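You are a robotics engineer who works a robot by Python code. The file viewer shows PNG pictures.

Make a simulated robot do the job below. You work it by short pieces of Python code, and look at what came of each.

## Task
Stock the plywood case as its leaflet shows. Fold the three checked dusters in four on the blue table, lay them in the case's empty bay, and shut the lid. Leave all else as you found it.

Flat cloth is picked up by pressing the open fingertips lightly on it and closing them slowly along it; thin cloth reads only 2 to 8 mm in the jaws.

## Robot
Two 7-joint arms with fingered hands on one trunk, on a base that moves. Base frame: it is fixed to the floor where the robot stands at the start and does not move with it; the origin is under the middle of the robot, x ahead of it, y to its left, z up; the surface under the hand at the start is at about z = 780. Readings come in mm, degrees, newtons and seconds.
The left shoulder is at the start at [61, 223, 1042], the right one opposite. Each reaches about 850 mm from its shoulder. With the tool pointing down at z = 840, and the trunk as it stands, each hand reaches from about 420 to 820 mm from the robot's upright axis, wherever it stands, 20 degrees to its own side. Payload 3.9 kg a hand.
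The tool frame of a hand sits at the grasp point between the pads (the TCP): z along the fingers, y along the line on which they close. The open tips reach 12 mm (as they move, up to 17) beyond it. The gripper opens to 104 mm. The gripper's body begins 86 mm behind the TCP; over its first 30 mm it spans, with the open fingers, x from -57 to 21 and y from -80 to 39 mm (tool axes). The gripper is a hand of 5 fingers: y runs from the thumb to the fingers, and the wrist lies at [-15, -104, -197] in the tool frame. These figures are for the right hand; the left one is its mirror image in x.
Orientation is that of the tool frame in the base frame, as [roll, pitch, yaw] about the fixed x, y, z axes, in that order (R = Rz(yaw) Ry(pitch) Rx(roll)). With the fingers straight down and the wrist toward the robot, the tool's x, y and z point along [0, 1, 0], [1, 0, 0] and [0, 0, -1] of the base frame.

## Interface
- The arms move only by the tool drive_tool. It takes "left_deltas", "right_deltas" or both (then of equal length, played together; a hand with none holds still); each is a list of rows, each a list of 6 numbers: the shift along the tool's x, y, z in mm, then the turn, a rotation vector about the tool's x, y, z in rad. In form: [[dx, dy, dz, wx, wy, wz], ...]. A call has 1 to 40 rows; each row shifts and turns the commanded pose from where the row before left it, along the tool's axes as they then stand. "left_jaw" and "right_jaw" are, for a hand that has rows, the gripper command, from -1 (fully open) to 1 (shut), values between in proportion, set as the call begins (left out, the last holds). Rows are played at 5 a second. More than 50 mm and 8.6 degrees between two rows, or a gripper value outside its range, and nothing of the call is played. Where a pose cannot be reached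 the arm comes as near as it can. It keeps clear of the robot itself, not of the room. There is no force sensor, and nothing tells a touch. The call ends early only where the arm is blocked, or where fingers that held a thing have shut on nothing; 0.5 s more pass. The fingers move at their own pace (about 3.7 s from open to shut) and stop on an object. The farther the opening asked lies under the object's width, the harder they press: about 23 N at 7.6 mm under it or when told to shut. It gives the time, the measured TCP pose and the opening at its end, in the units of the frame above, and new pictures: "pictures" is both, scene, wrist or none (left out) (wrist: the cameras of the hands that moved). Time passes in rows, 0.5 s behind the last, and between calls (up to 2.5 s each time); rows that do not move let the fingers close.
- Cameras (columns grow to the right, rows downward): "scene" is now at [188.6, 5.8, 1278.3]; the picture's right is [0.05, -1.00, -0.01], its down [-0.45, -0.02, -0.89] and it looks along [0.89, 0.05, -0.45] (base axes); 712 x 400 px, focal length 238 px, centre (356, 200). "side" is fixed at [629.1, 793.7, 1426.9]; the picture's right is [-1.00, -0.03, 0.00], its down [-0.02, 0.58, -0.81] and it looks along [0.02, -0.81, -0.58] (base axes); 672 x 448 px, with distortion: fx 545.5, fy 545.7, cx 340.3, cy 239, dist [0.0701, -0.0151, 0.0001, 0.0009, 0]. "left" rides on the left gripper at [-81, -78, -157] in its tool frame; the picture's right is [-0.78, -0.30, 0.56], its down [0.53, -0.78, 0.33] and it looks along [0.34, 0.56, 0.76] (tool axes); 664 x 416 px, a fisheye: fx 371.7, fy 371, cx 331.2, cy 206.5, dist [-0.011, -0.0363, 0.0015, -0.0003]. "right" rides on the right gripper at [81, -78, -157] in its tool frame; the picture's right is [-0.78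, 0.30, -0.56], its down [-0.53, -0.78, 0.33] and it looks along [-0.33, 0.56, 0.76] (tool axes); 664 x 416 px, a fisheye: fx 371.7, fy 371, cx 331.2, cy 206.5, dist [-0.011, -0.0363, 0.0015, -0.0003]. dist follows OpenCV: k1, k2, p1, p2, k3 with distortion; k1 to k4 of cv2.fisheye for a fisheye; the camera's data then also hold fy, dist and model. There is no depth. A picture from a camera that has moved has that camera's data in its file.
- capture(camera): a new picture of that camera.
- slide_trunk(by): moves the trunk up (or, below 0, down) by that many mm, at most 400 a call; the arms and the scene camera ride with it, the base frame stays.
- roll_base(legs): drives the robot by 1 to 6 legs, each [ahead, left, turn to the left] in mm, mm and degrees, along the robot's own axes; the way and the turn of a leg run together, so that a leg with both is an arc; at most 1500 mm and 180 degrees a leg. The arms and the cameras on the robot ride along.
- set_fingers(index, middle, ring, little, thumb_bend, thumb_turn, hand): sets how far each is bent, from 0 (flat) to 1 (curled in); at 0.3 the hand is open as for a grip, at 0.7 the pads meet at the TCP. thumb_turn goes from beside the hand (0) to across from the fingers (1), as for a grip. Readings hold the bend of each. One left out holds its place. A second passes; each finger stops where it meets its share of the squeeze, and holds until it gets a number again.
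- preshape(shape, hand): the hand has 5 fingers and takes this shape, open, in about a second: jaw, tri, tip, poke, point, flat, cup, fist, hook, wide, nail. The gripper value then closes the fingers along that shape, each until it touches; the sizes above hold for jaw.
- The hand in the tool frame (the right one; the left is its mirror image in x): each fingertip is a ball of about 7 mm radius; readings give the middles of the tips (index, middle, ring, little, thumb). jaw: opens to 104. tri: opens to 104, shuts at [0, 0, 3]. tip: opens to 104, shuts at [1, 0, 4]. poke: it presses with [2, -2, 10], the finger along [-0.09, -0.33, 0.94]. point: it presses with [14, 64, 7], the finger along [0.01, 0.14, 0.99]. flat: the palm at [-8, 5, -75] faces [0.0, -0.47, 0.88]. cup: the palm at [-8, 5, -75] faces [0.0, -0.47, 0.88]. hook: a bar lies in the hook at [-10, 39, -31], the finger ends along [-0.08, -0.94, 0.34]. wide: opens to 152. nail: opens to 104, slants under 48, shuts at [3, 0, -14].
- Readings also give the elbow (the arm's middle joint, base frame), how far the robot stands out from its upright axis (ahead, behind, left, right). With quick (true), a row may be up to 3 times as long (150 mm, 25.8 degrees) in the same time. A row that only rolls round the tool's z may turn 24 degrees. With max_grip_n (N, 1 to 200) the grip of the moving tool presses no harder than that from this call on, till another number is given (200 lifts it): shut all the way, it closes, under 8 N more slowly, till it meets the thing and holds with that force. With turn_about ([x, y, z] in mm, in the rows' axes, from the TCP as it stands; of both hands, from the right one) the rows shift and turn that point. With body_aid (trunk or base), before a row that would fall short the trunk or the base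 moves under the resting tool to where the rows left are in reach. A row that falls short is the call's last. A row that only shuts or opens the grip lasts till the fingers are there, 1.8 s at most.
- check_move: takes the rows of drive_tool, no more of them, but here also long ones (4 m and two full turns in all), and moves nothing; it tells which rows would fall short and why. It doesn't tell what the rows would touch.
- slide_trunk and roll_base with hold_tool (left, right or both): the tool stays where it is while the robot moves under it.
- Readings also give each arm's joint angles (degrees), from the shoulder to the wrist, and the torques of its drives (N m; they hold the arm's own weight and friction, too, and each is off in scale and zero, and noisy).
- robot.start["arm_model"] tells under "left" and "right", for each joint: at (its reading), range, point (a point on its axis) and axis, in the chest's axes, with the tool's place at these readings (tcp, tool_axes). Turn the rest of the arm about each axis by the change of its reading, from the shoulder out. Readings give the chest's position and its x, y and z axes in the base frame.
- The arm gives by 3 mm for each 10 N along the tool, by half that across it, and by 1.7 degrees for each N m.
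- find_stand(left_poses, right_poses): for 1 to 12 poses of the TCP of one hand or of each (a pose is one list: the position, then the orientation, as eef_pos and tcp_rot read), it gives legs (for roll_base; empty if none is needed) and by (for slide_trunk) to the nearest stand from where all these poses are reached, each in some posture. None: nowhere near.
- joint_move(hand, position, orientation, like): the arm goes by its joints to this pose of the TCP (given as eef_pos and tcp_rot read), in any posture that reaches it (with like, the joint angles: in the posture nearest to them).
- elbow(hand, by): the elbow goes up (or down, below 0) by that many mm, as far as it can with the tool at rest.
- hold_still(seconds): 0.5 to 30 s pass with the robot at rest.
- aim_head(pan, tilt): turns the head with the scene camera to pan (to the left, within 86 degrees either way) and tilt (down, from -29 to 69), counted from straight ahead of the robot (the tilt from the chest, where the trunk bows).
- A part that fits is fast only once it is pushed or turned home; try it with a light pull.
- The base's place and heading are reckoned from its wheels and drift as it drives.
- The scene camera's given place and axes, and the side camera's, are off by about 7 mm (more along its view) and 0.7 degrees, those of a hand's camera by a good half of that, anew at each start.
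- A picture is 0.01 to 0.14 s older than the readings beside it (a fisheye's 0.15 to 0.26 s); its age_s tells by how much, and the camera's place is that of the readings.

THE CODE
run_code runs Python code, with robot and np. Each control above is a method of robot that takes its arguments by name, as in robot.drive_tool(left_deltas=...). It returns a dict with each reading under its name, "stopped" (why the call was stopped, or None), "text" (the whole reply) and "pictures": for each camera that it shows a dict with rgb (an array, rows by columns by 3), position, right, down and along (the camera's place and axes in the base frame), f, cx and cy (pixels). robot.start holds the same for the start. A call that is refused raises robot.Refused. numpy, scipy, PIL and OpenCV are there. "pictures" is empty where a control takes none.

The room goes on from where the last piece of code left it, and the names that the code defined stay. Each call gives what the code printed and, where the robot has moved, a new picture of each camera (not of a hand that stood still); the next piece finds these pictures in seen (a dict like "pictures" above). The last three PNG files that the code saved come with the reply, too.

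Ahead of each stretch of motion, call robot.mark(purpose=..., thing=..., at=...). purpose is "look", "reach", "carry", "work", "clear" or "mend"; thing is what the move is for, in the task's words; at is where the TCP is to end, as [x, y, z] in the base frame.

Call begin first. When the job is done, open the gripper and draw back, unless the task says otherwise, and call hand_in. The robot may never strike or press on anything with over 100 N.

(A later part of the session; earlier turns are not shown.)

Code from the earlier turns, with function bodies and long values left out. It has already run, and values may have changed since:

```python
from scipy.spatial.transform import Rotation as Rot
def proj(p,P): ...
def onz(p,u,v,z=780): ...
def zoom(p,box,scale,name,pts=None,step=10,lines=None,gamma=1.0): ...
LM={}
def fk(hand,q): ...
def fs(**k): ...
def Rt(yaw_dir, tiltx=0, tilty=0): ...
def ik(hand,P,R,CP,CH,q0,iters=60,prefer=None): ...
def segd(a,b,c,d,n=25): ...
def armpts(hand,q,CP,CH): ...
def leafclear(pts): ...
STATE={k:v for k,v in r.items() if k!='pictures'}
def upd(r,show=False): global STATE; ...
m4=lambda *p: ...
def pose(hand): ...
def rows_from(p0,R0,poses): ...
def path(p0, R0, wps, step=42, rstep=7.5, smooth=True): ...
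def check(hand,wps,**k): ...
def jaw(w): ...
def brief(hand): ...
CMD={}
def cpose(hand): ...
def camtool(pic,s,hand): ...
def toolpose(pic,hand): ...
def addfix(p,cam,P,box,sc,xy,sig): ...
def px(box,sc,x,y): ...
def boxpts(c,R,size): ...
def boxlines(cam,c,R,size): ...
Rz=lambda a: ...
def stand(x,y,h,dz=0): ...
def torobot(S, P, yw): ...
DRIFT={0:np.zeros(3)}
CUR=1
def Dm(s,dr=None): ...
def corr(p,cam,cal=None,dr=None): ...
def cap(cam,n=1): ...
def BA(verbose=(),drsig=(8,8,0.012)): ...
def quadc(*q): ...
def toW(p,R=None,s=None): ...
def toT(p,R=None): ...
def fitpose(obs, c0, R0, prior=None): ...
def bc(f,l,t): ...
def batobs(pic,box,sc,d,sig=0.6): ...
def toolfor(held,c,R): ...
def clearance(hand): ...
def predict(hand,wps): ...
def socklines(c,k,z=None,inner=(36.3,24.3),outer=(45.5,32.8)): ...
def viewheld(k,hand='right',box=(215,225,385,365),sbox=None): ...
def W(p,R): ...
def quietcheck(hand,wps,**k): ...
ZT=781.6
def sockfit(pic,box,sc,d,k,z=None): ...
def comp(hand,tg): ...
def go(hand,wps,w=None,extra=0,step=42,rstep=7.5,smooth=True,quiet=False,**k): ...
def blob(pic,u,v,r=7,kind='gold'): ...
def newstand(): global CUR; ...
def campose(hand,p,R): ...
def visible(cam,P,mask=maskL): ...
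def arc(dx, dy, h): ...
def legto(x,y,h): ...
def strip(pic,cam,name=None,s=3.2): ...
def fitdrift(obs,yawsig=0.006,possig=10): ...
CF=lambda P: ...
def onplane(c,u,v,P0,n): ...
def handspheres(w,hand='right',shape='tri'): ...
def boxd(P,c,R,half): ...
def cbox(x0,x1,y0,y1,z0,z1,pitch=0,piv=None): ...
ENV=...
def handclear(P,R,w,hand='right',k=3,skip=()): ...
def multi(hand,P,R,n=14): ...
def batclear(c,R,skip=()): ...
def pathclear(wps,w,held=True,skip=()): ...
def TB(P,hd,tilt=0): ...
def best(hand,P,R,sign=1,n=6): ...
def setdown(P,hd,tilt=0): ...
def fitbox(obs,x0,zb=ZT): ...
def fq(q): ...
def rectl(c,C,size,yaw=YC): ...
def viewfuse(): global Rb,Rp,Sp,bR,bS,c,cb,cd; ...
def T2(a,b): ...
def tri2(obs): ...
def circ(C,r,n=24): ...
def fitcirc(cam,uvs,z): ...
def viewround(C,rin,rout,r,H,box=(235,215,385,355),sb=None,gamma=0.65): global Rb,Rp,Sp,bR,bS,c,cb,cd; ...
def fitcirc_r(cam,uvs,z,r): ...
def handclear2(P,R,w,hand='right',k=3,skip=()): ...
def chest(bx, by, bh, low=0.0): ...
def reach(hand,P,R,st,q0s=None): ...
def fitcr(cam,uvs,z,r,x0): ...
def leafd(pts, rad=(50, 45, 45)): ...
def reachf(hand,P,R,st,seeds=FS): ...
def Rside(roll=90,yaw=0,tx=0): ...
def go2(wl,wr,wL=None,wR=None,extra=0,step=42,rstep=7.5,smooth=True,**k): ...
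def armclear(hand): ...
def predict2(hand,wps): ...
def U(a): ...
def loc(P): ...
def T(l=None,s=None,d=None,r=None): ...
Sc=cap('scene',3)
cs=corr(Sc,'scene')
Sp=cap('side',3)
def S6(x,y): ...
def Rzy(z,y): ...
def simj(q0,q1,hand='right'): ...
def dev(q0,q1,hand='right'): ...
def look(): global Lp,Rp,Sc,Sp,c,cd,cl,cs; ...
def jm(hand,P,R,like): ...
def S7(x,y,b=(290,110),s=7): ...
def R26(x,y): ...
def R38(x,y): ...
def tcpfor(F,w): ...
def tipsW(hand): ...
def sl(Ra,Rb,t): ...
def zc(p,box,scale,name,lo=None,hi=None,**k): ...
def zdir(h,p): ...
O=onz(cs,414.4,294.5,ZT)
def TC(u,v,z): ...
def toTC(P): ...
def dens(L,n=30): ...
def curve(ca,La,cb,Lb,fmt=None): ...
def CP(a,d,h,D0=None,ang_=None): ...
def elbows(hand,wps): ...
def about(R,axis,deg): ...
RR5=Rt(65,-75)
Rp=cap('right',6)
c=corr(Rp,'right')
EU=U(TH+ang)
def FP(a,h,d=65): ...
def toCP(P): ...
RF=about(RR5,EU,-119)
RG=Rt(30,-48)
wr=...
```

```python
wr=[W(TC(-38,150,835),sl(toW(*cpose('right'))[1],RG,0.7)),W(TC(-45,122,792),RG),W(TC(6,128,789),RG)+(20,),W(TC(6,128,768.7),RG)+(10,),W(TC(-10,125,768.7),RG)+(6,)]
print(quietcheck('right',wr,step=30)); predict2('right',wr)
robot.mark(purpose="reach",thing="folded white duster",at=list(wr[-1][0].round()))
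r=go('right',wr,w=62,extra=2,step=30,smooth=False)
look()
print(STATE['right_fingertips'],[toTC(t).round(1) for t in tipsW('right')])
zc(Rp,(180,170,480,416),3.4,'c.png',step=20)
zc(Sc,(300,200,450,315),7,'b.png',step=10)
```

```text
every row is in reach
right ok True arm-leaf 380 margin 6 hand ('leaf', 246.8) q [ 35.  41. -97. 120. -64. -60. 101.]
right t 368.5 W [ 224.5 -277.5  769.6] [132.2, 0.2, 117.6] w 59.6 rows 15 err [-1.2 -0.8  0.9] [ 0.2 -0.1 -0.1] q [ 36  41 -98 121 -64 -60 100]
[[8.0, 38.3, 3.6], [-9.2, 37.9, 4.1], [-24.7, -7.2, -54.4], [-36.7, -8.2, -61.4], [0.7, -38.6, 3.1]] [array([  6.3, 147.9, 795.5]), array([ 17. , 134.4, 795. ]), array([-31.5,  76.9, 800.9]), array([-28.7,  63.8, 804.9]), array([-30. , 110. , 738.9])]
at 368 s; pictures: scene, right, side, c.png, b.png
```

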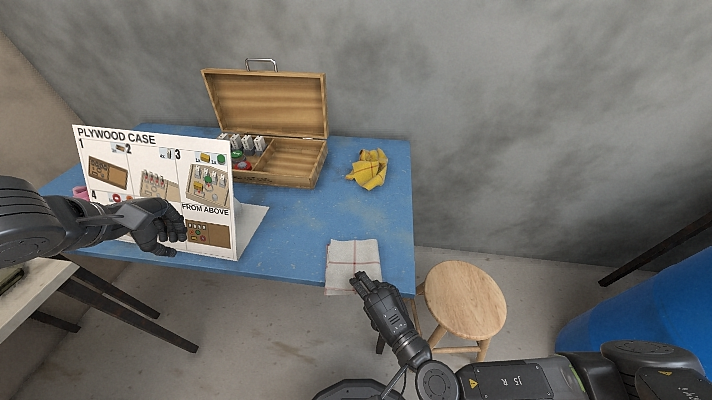

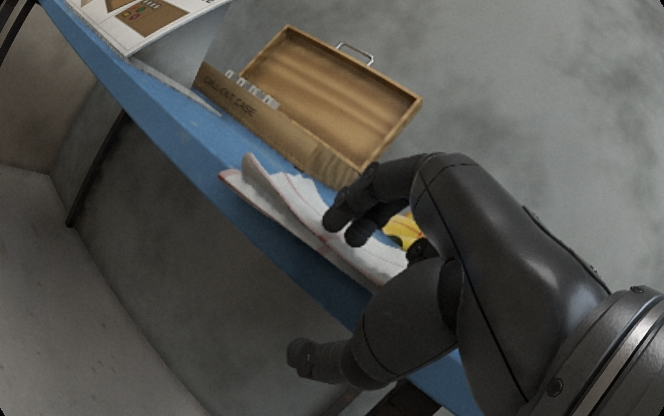

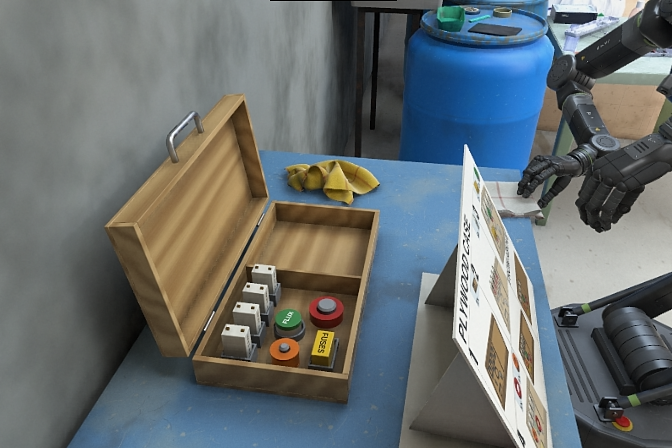

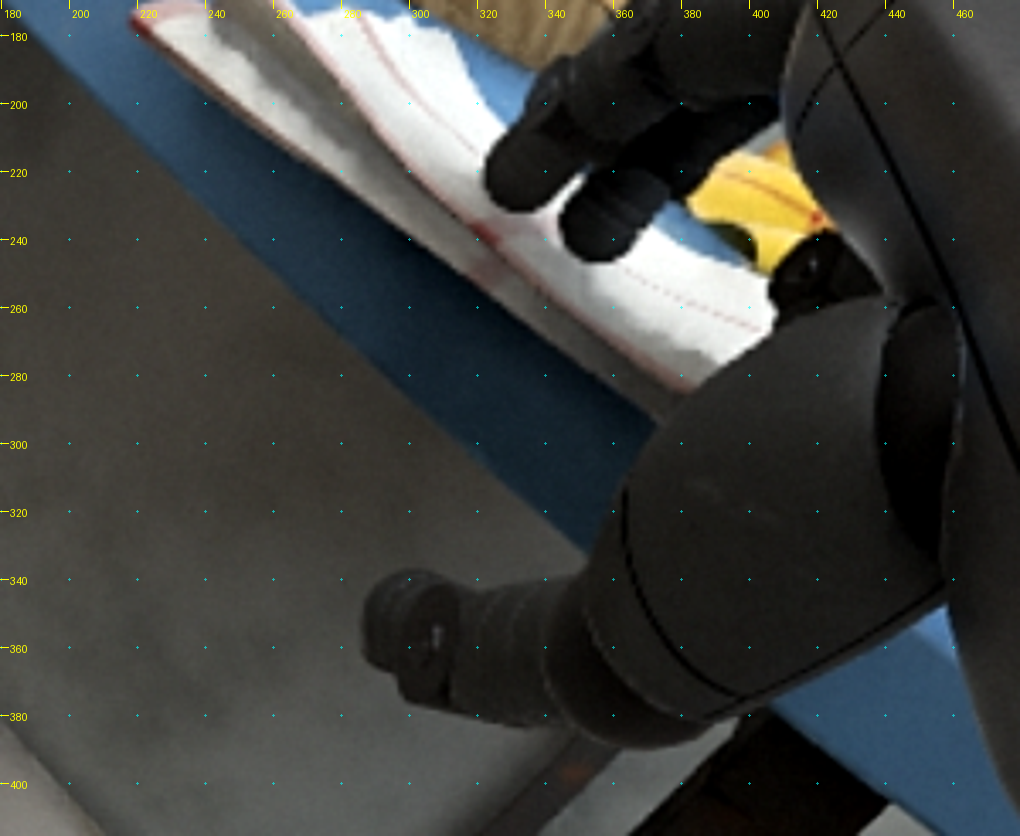

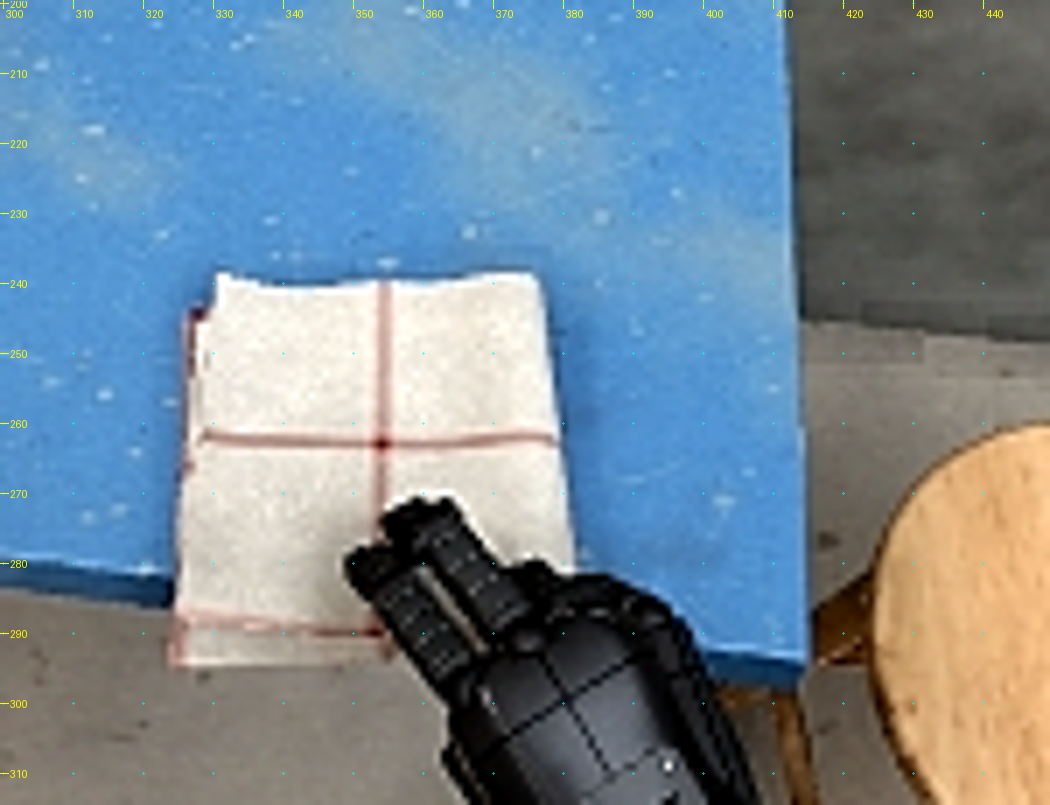

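```python
wr=[W(TC(3,128,768.7),RG),W(TC(3,128,763.7),RG)+(3,),W(TC(-14,125,763.7),RG)+(5,)]
robot.mark(purpose="work",thing="folded white duster: draw it over the table's edge",at=list(wr[-1][0].round()))
r=go('right',wr,extra=1,step=14,smooth=False)
look()
print(STATE['right_fingertips'],[toTC(t).round(1) for t in tipsW('right')])
zc(Rp,(180,140,480,416),3.4,'c.png',step=20)
zc(Sc,(300,200,450,315),7,'b.png',step=10)
```

```text
right t 370.3 W [ 220.5 -276.4  764.5] [132.2, 0.1, 117.7] w 60.0 rows 8 err [-1.3 -0.3  0.8] [ 0.2 -0.  -0.1] q [ 35  41 -98 120 -65 -61 101]
[[8.0, 38.3, 3.6], [-9.2, 37.9, 4.1], [-24.7, -7.2, -54.4], [-36.7, -8.2, -61.4], [0.7, -38.6, 3.1]] [array([  2.2, 148.3, 790.4]), array([ 12.9, 134.9, 789.8]), array([-35.5,  77.3, 795.8]), array([-32.7,  64.2, 799.7]), array([-34.2, 110.4, 733.8])]
at 370 s; pictures: scene, right, side, c.png, b.png
```

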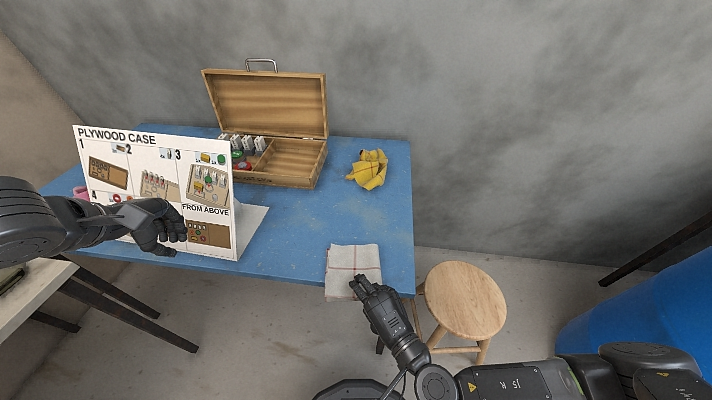

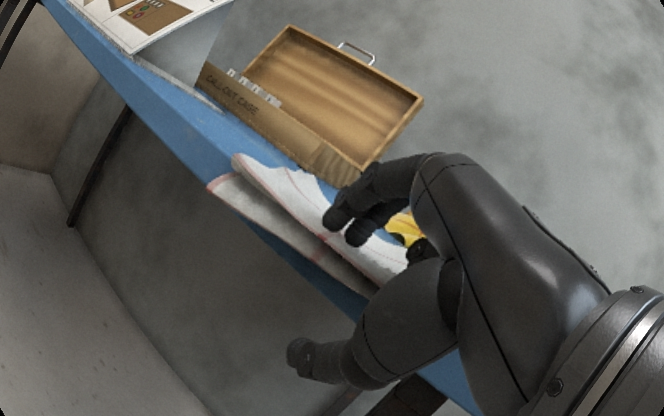

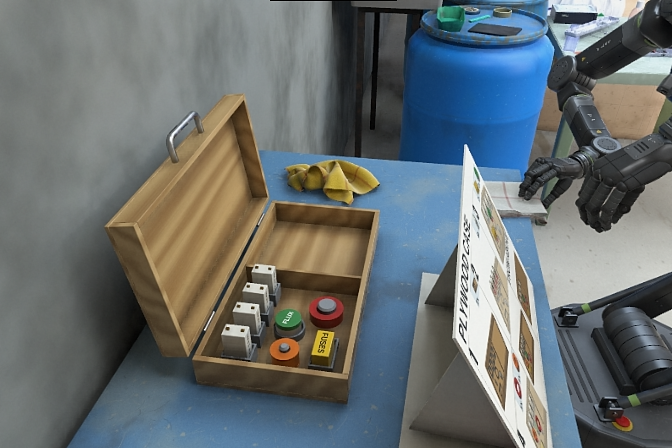

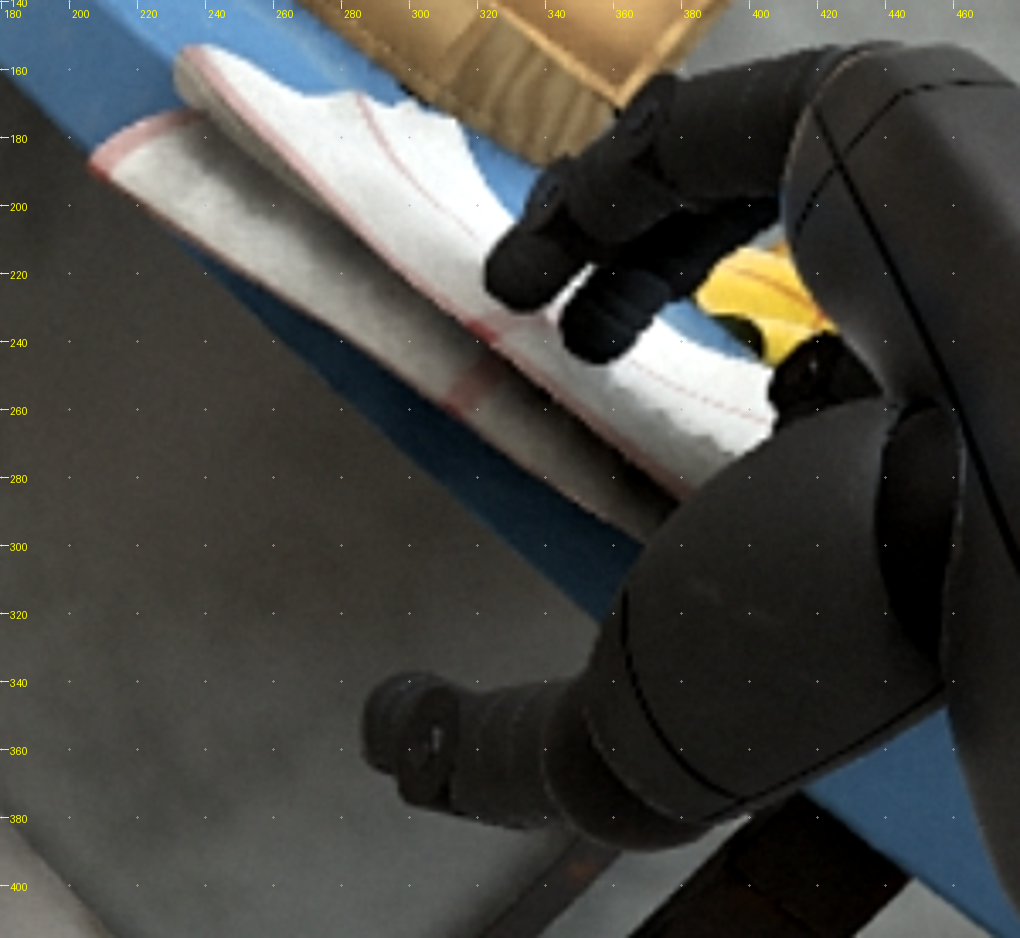

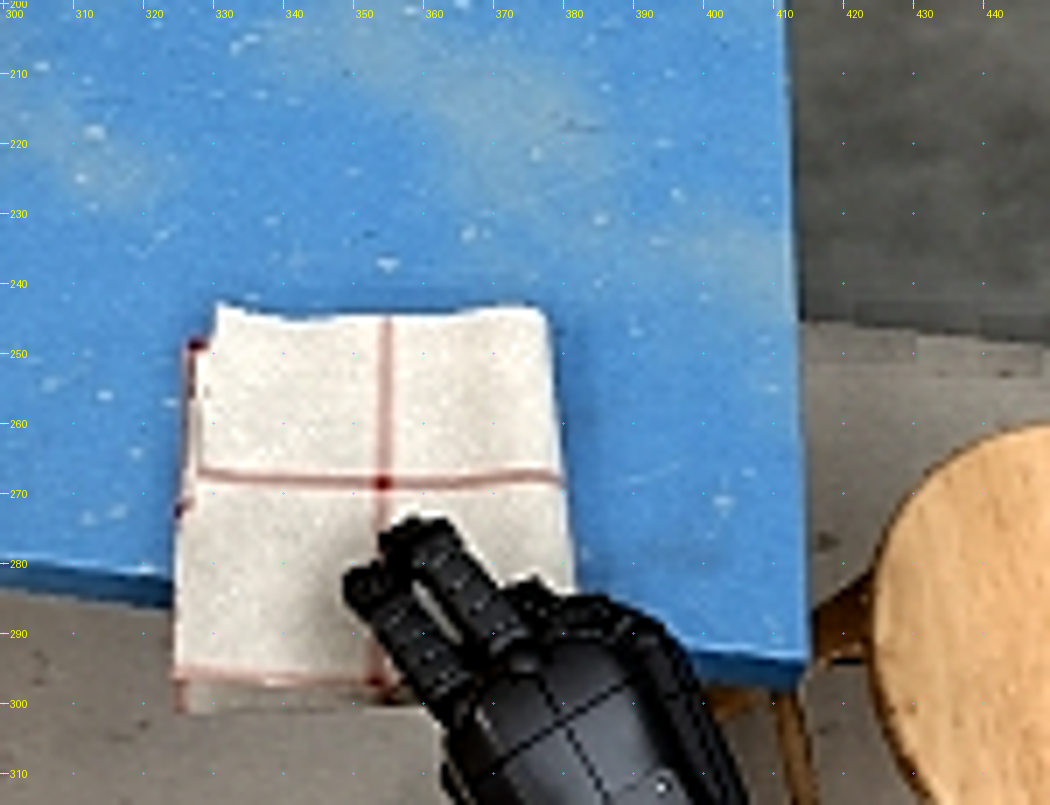

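```python
wr=[W(TC(-13,128,772),RG),W(TC(-5,140,791),RG)+(5,)]
robot.mark(purpose="reach",thing="folded white duster",at=list(wr[-1][0].round()))
r=go('right',wr,w=0,extra=6,step=9,smooth=False,max_grip_n=16)
look()
print(STATE['right_fingertips'],[toTC(t).round(1) for t in tipsW('right')])
zc(Rp,(180,140,480,416),3.4,'c.png',step=20)
zc(Sc,(300,200,450,315),7,'b.png',step=10)
print(DRIFT,CUR)
```

```text
right t 373.2 W [ 231.5 -263.1  793.3] [132.0, 0.1, 117.7] w 0.0 rows 12 err [-1.2 -0.5  2.3] [-0.  -0.  -0.1] q [ 37  39 -96 124 -59 -61  96]
[[9.3, 4.7, 5.7], [-7.3, 3.3, 5.5], [-25.4, -6.7, -57.6], [-36.6, -8.6, -63.5], [0.5, -11.2, 5.1]] [array([ -6. , 151.2, 793. ]), array([  3.3, 137.4, 792.1]), array([-27.7,  90.2, 826.9]), array([-25.3,  77.9, 829.5]), array([ -9.3, 137.4, 781.6])]
{0: array([0., 0., 0.]), 1: array([0.66394313, 3.74908462, 0.00473866]), 2: array([-3.68513667e-19, -2.00747713e-18, -2.21560442e-21]), 3: array([1.40083487, 2.69576703, 0.00521973]), 4: array([1.40083487, 2.69576703, 0.00521973]), 5: array([1.40083487, 2.69576703, 0.00521973]), 6: array([-1.81046811, 29.81120261,  0.03313944]), 7: array([-3.59122458, 30.57653602,  0.04165146]), 8: array([-3.59122458, 30.57653602,  0.04165146]), 9: array([-3.59122458, 35.77653602,  0.04165146]), 10: array([-3.59122458, 35.77653602,  0.04165146])} 10
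at 373 s; pictures: scene, right, side, c.png, b.png
```

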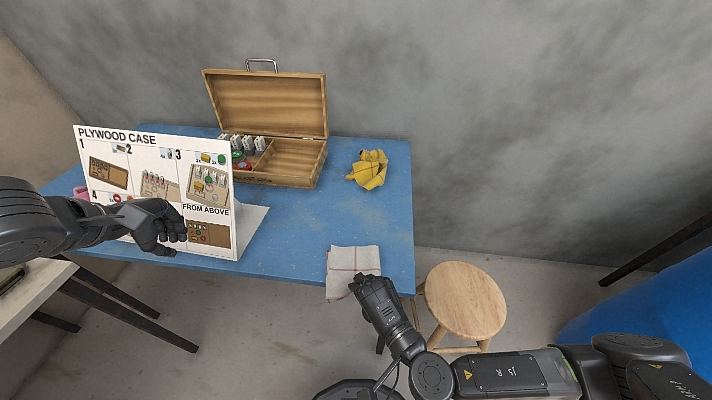

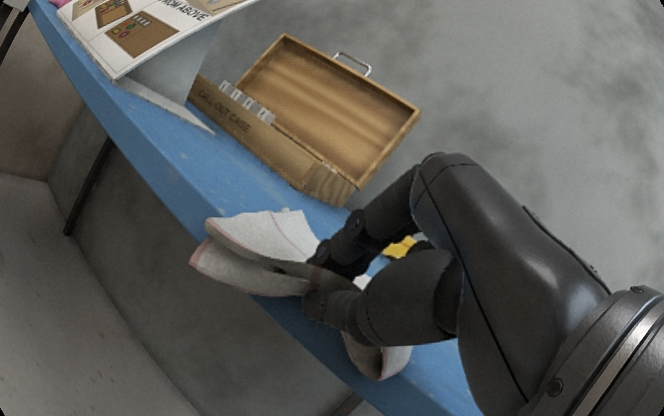

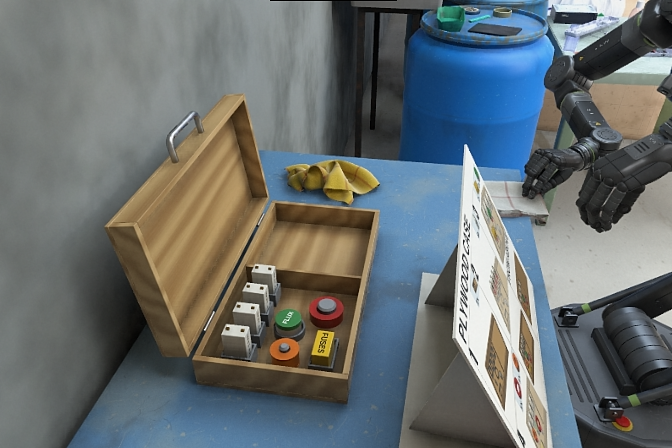

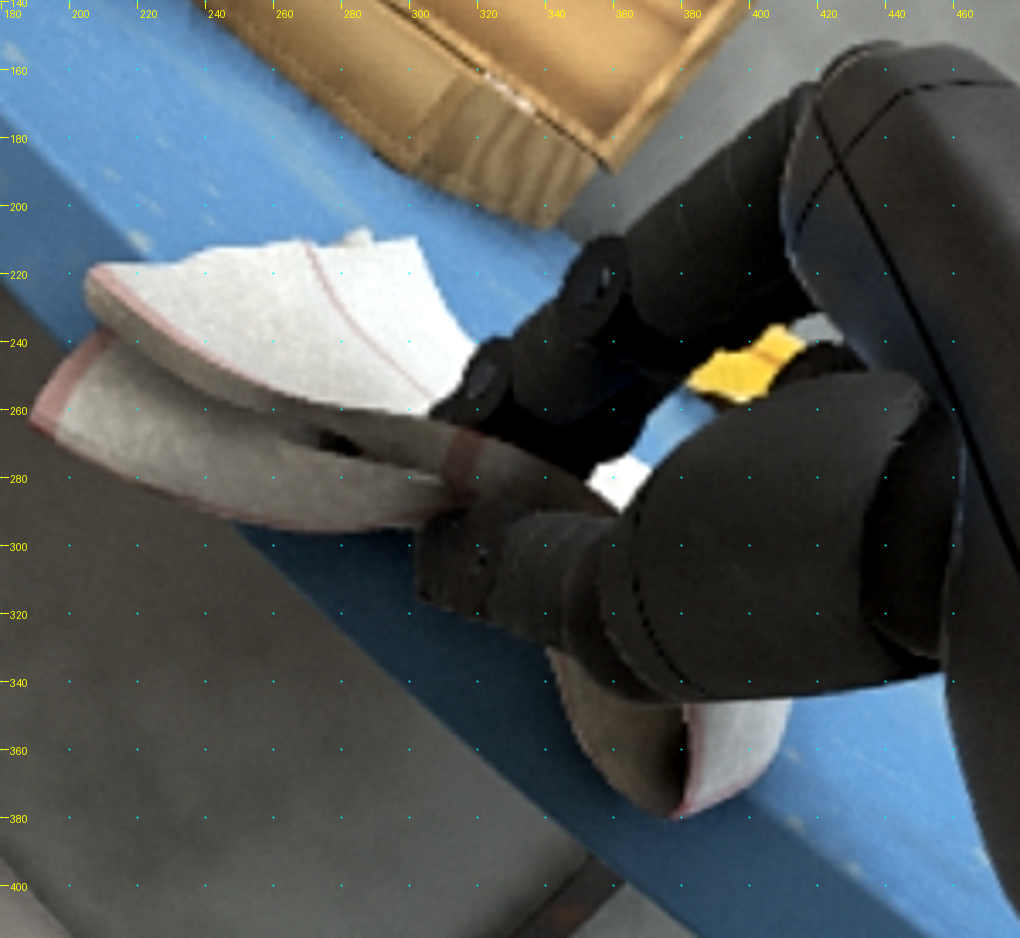

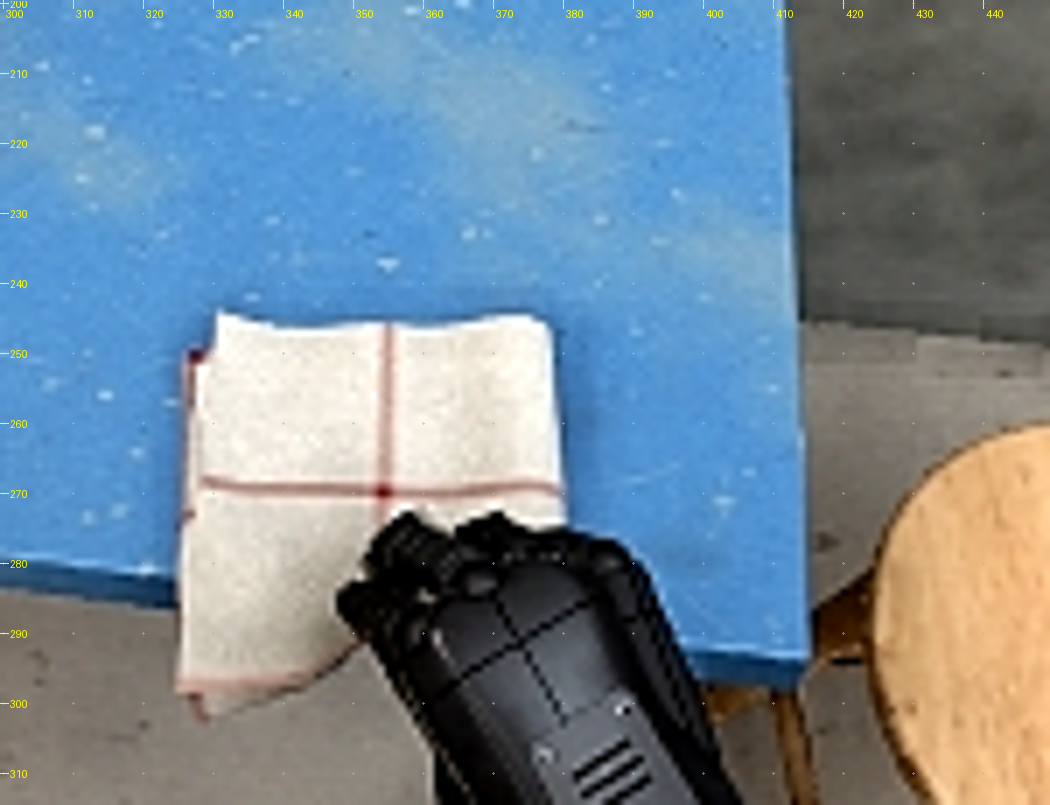

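```python
print({k:[np.round(x,1) if np.ndim(x)<2 else 'R' for x in v] for k,v in ENV.items() if k in('front','back','right','div','floor','lidP','lidT','yellow')})
BC=np.array([695,-28.,0]); CY=-8.1
def BP(u,v,z): return BC+u*U(CY)+v*U(CY+90)+np.array([0,0,z])
for tx in (-15,-22,-28):
    for uu in (-32,-45):
        print(tx,uu,handclear(BP(uu,0,809),Rt(20,tx),20,hand='right',k=4,skip=('table','yellow')))
def basenow():
    bx,by,bh=STATE['robot x, y, heading']; p=toW(np.array([bx,by,0.])); return p[0],p[1],bh+np.degrees(DRIFT[CUR][2])
def asif(P,R,st):
    bx,by,bh=basenow(); Z=Rz(bh-st[2]); return W(Z@(np.array(P,float)-[st[0],st[1],0])+[bx,by,0],Z@R)
b0=basenow(); print(b0)
for st in [(b0[0],b0[1],30),(b0[0],b0[1],38),(b0[0],b0[1],45),(-60,-200,20),(-40,-180,15)]:
    wr=[W(TC(-15,140,830),RG),W((300,-330,940),RG),asif((500,-150,960),Rt(25,-45),st),asif(BP(20,0,930),Rt(20,-45),st),asif(BP(-32,0,809),Rt(20,-22),st)]
    print(np.round(st),quietcheck('right',wr,step=90,rstep=15)); predict2('right',wr)
```

```text
{'front': [array([604.9,  91.3, 808.8]), 'R', array([  4.5, 214.5,  27.2])], 'back': [array([815.7,  61.3, 808.8]), 'R', array([  4.5, 214.5,  27.2])], 'right': [array([ 680.7, -131.6,  808.8]), 'R', array([111. ,   4.5,  27.2])], 'div': [array([710.2,  75.8, 807.3]), 'R', array([111. ,   3. ,  25.7])], 'floor': [array([710.3,  76.3, 787.3]), 'R', array([111. , 214.5,   5.7])], 'lidP': [array([870.1,  53.6, 945.1]), 'R', array([  4.5, 214.5, 109.5])], 'lidT': [array([ 871.4,   53.4, 1050.9]), 'R', array([ 18. , 214.5,   4.5])], 'yellow': [array([ 680, -320,  805]), 'R', array([105.,  62.,  28.])]}
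-15 -32 [('floor', 0.9), ('front', 23.6), ('right', 60.0), ('div', 73.2)]
-15 -45 [('floor', 0.9), ('front', 13.2), ('right', 60.0), ('leaf', 68.4)]
-22 -32 [('floor', -1.0), ('front', 15.4), ('right', 53.1), ('div', 74.8)]
-22 -45 [('floor', -1.0), ('front', 6.0), ('right', 53.3), ('leaf', 63.5)]
-28 -32 [('floor', -2.6), ('front', 8.3), ('right', 42.2), ('leaf', 72.7)]
-28 -45 [('floor', -2.6), ('front', -0.0), ('right', 43.7), ('leaf', 61.3)]
(np.float64(-124.65453587980478), np.float64(-268.31185753642046), np.float64(-0.11354696368320649))
[-125. -268.   30.] every row is in reach
right ok False arm-leaf 415 margin 5 hand ('wall', 140.4) q [ 77.  -1. -75.   7.  28. -23.  52.]
[-125. -268.   38.] every row is in reach
right ok True arm-leaf 417 margin 5 hand ('wall', 160.3) q [ 73.  23. -79.  42.  20. -39.  69.]
[-125. -268.   45.] every row is in reach
right ok True arm-leaf 417 margin 4 hand ('wall', 190.5) q [ 71.  36. -78.  55.  18. -44.  75.]
[ -60 -200   20] every row is in reach
right ok True arm-leaf 341 margin 5 hand ('front', 172.1) q [ 73.  13. -83.  53.  17. -43.  71.]
[ -40 -180   15] every row is in reach
right ok True arm-leaf 305 margin 6 hand ('right', 151.4) q [ 73.  11. -84.  56.  16. -44.  71.]
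at 373 s; pictures: scene, side
```

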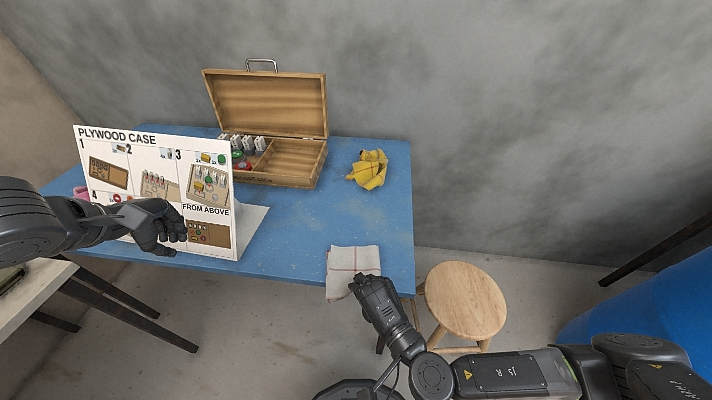

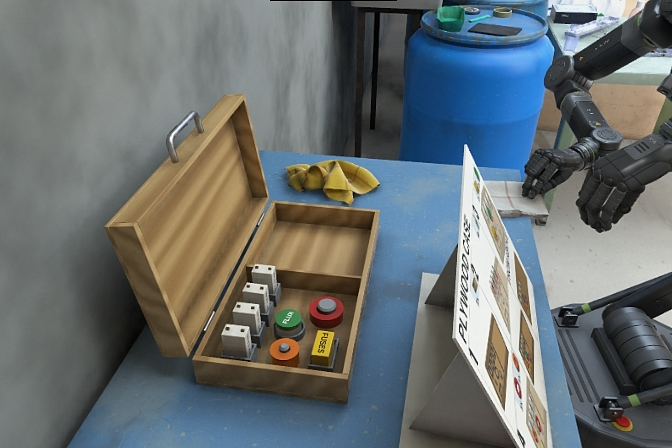

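```python
print({k:np.round(v) for k,v in LM.items()})
RC=Rt(8,-45)
wr=[W(TC(-14,138,812),RG)+(12,),W(TC(15,125,880),Rt(25,-48)),W((425,-370,965),RC)]
print(quietcheck('right',wr)); predict2('right',wr)
robot.mark(purpose="carry",thing="folded white duster",at=list(toT(BP(-32,0,809),RC)[0].round()))
r=go('right',wr,extra=1,step=34)
look()
print(STATE['right_fingertips'])
zc(Sc,(320,120,480,280),6,'b.png',step=10)
```

```text
{'Af': array([442., -72., 849.]), 'An': array([420., -78., 850.]), 'BLt': array([846., 272., 836.]), 'BRt': array([ 790., -152.,  833.]), 'Bf': array([370., -36., 849.]), 'Bn': array([348., -36., 850.]), 'Cf': array([ 723., -414.,  847.]), 'Cn': array([ 702., -415.,  847.]), 'FLb': array([629., 302., 785.]), 'FLt': array([628., 302., 838.]), 'FRb': array([ 571., -121.,  787.]), 'FRt': array([ 571., -121.,  835.]), 'S1': array([789., 238., 818.]), 'S2': array([782., 191., 819.]), 'S3': array([776., 145., 819.]), 'S4': array([769.,  99., 819.]), 'fh': array([664., 227., 807.]), 'lfB': array([493.,   7., 784.]), 'lfL': array([ 529.,  427., 1047.]), 'lfR': array([ 453.,   14., 1046.]), 'lidL': array([ 882.,  268., 1056.]), 'lidR': array([ 823., -153., 1060.]), 'peg': array([663., 137., 820.]), 'pin': array([721., 237., 828.]), 'ring': array([721., 175., 805.]), 'spool': array([ 781., -205.,  809.]), 'tFR': array([ 220., -402.,  778.]), 'w1': array([ 493., -253.,  796.]), 'w2': array([ 390., -167.,  783.]), 'fuse': array([ 595., -223.,  815.]), 'tin': array([ 821., -318.,  812.]), 'w3': array([ 354., -227.,  786.]), 'w4': array([ 406., -237.,  803.]), 'w5': array([ 380., -301.,  814.]), 'h1': array([711., 207., 999.]), 'h2': array([689., 210., 999.]), 'S1flo': array([814., 251., 818.]), 'S1nlo': array([769., 257., 819.]), 'S1nro': array([765., 224., 816.]),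 'S2flo': array([807., 205., 819.]), 'S2nlo': array([763., 210., 819.]), 'S2nro': array([759., 177., 817.]), 'b1f': array([801., 236., 860.]), 'b1n': array([779., 239., 861.]), 'h13f': array([793., 191., 904.]), 'h13n': array([771., 193., 903.]), 'h14f': array([797., 214., 876.]), 'h14n': array([776., 213., 877.]), 'h15f': array([795., 185., 895.]), 'h15n': array([774., 189., 896.]), 'h7f': array([801., 235., 896.]), 'h7n': array([778., 239., 896.]), 'h8f': array([800., 237., 877.]), 'h8n': array([778., 240., 877.]), 'h22f': array([742., 132., 997.]), 'h22n': array([720., 134., 997.]), 'lfRb': array([305.,  45., 782.]), 'lfLb': array([380., 460., 782.])}
every row is in reach
right ok True arm-leaf 408 margin 8 hand ('leaf', 288.1) q [ 63.  43. -74. 123. -11. -69.  80.]
right t 376.1 W [ 425.1 -369.9  965.7] [135.3, -0.1, 95.9] w 0.0 rows 12 err [0.1 0.1 0.7] [ 0.3  0.3 -0.1] q [ 64  44 -75 124 -10 -69  80]
[[7.1, 3.8, 5.2], [-11.3, 3.8, 4.9], [-24.9, -4.0, -64.8], [-37.3, -4.6, -69.7], [-0.7, -10.7, 5.2]]
at 377 s; pictures: scene, right, side, b.png
```

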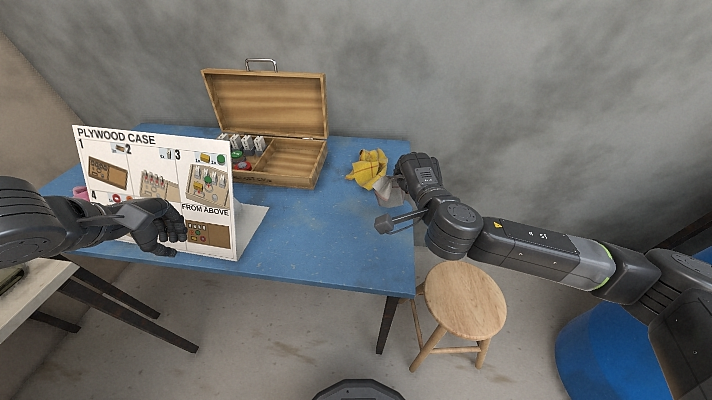

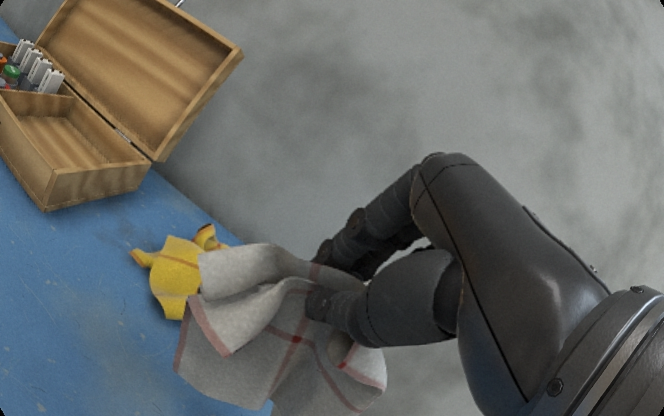

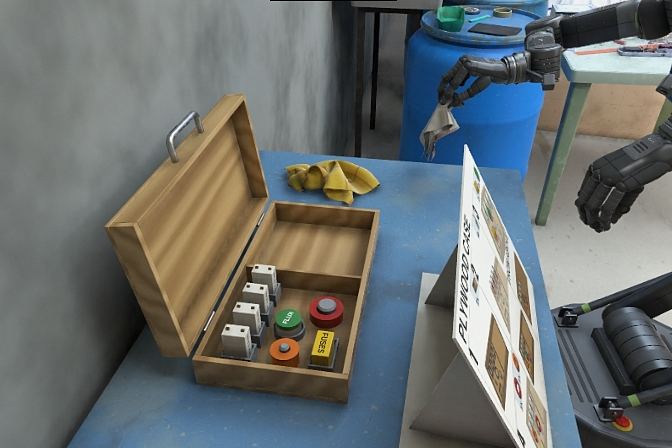

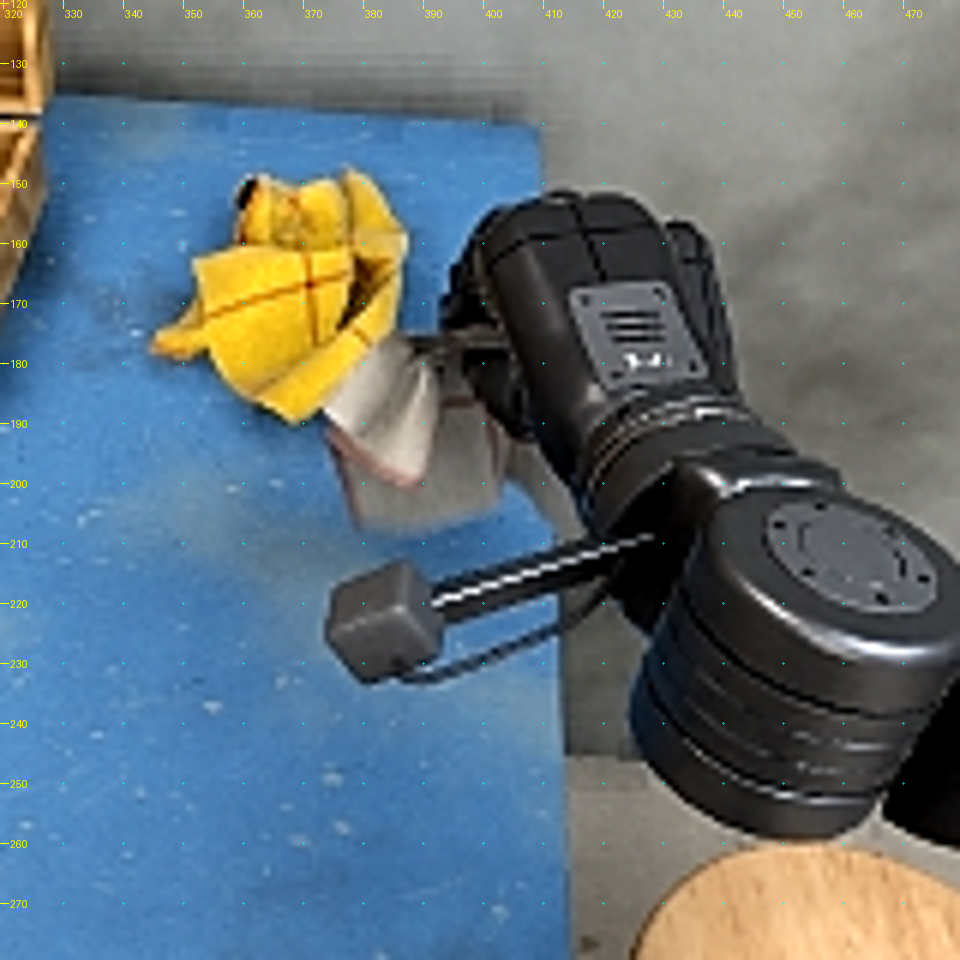

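```python
def rollb(legs):
    newstand(); r=upd(robot.roll_base(legs=legs)); CMD.clear()
    print(r.get('stopped'),STATE['robot x, y, heading'],np.round(basenow(),1),STATE['clock']); return r
leg=legto(-40,-180,15); print(leg)
r=rollb([leg])
look()
names=['FRt','FRb','BRt','lidR','lidL','lfR','lfRb','tFR','FLt']
pts=proj(cs,np.array([LM[n] for n in names])); print(dict(zip(names,pts.round(1).tolist())))
zoom(Sc,(220,40,560,320),3.2,'b.png',step=20,pts=pts)
print(toW(*pose('right'))[0])
```

```text
[95.65854990399487, 76.82378561576377, 15.113546963683206]
None [-47.8, -188.3, 12.4] [ -43.  -179.3   14.8] 380.2
{'FRt': [390.6, 197.0], 'FRb': [389.2, 207.8], 'BRt': [408.8, 156.0], 'lidR': [422.2, 85.7], 'lidL': [298.4, 69.4], 'lfR': [326.6, 153.1], 'lfRb': [304.9, 274.6], 'tFR': [505.6, 371.0], 'FLt': [269.6, 163.1]}
[ 516.01756207 -136.62042688  964.8       ]
at 381 s; pictures: scene, right, left, side, b.png
```

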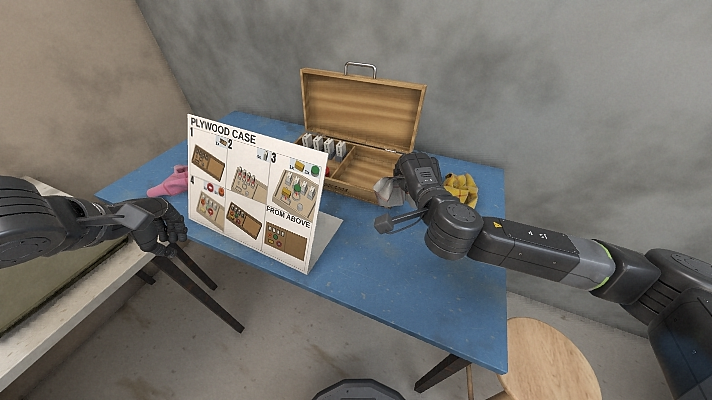

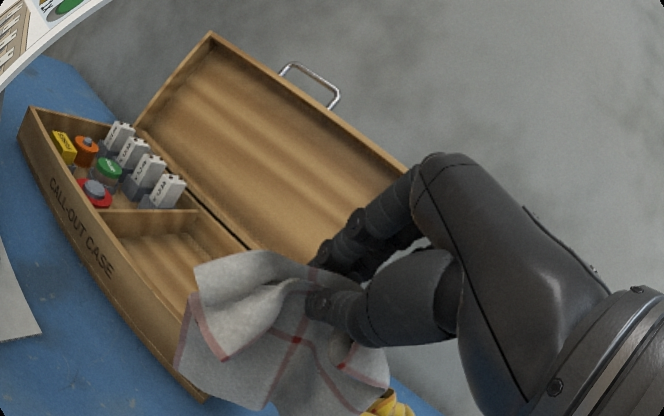

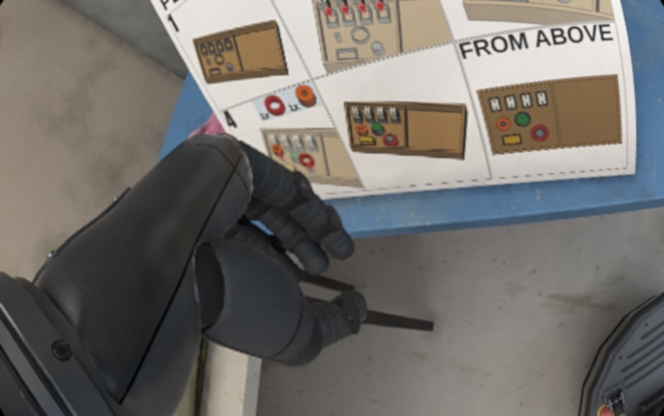

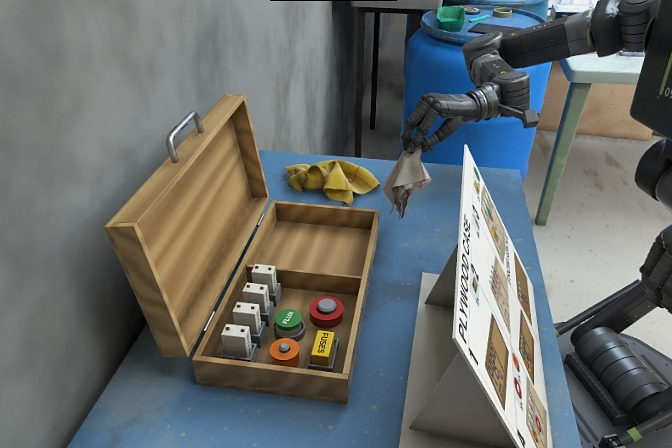

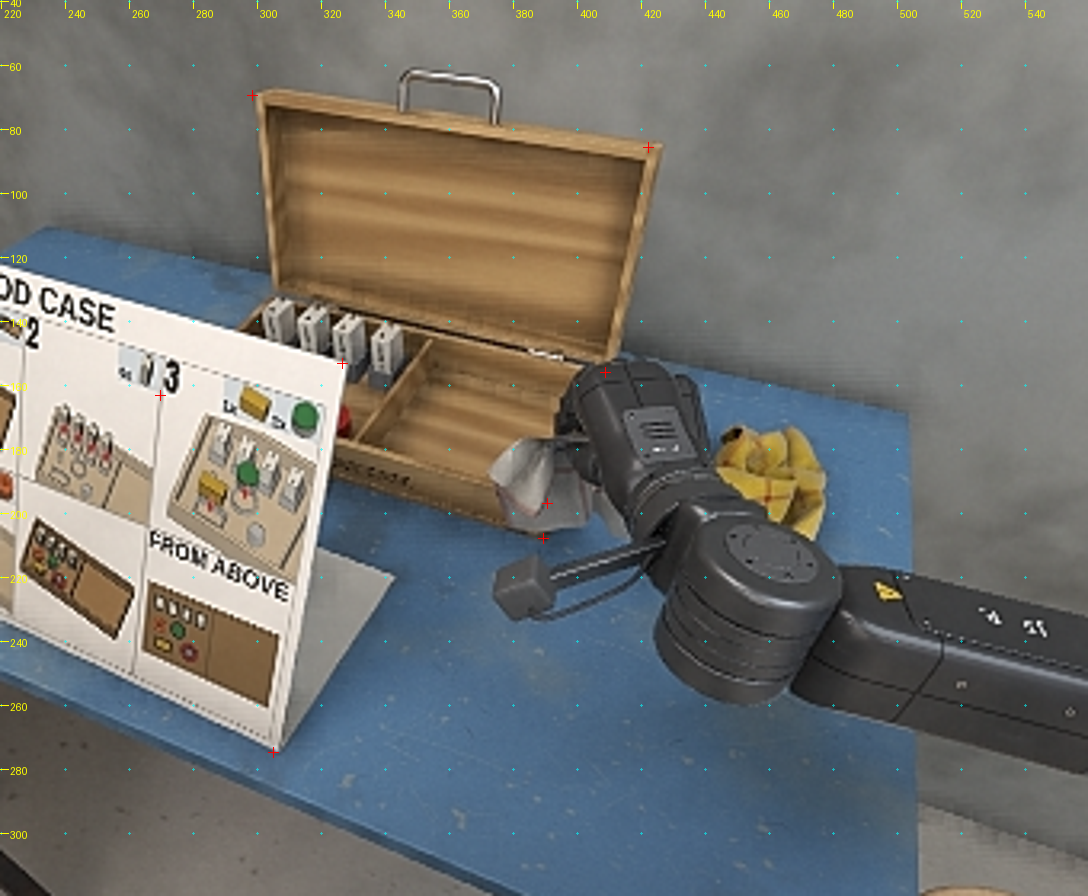

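```python
zoom(Sc,(480,345,530,395),14,'c.png',step=10,pts=proj(cs,np.array([O])))
zc(Sp,(370,120,460,230),9,'a.png',step=10)
zc(Rp,(160,230,400,416),4.4,'b.png',step=20)
```

```text
at 381 s; pictures: c.png, a.png, b.png
```

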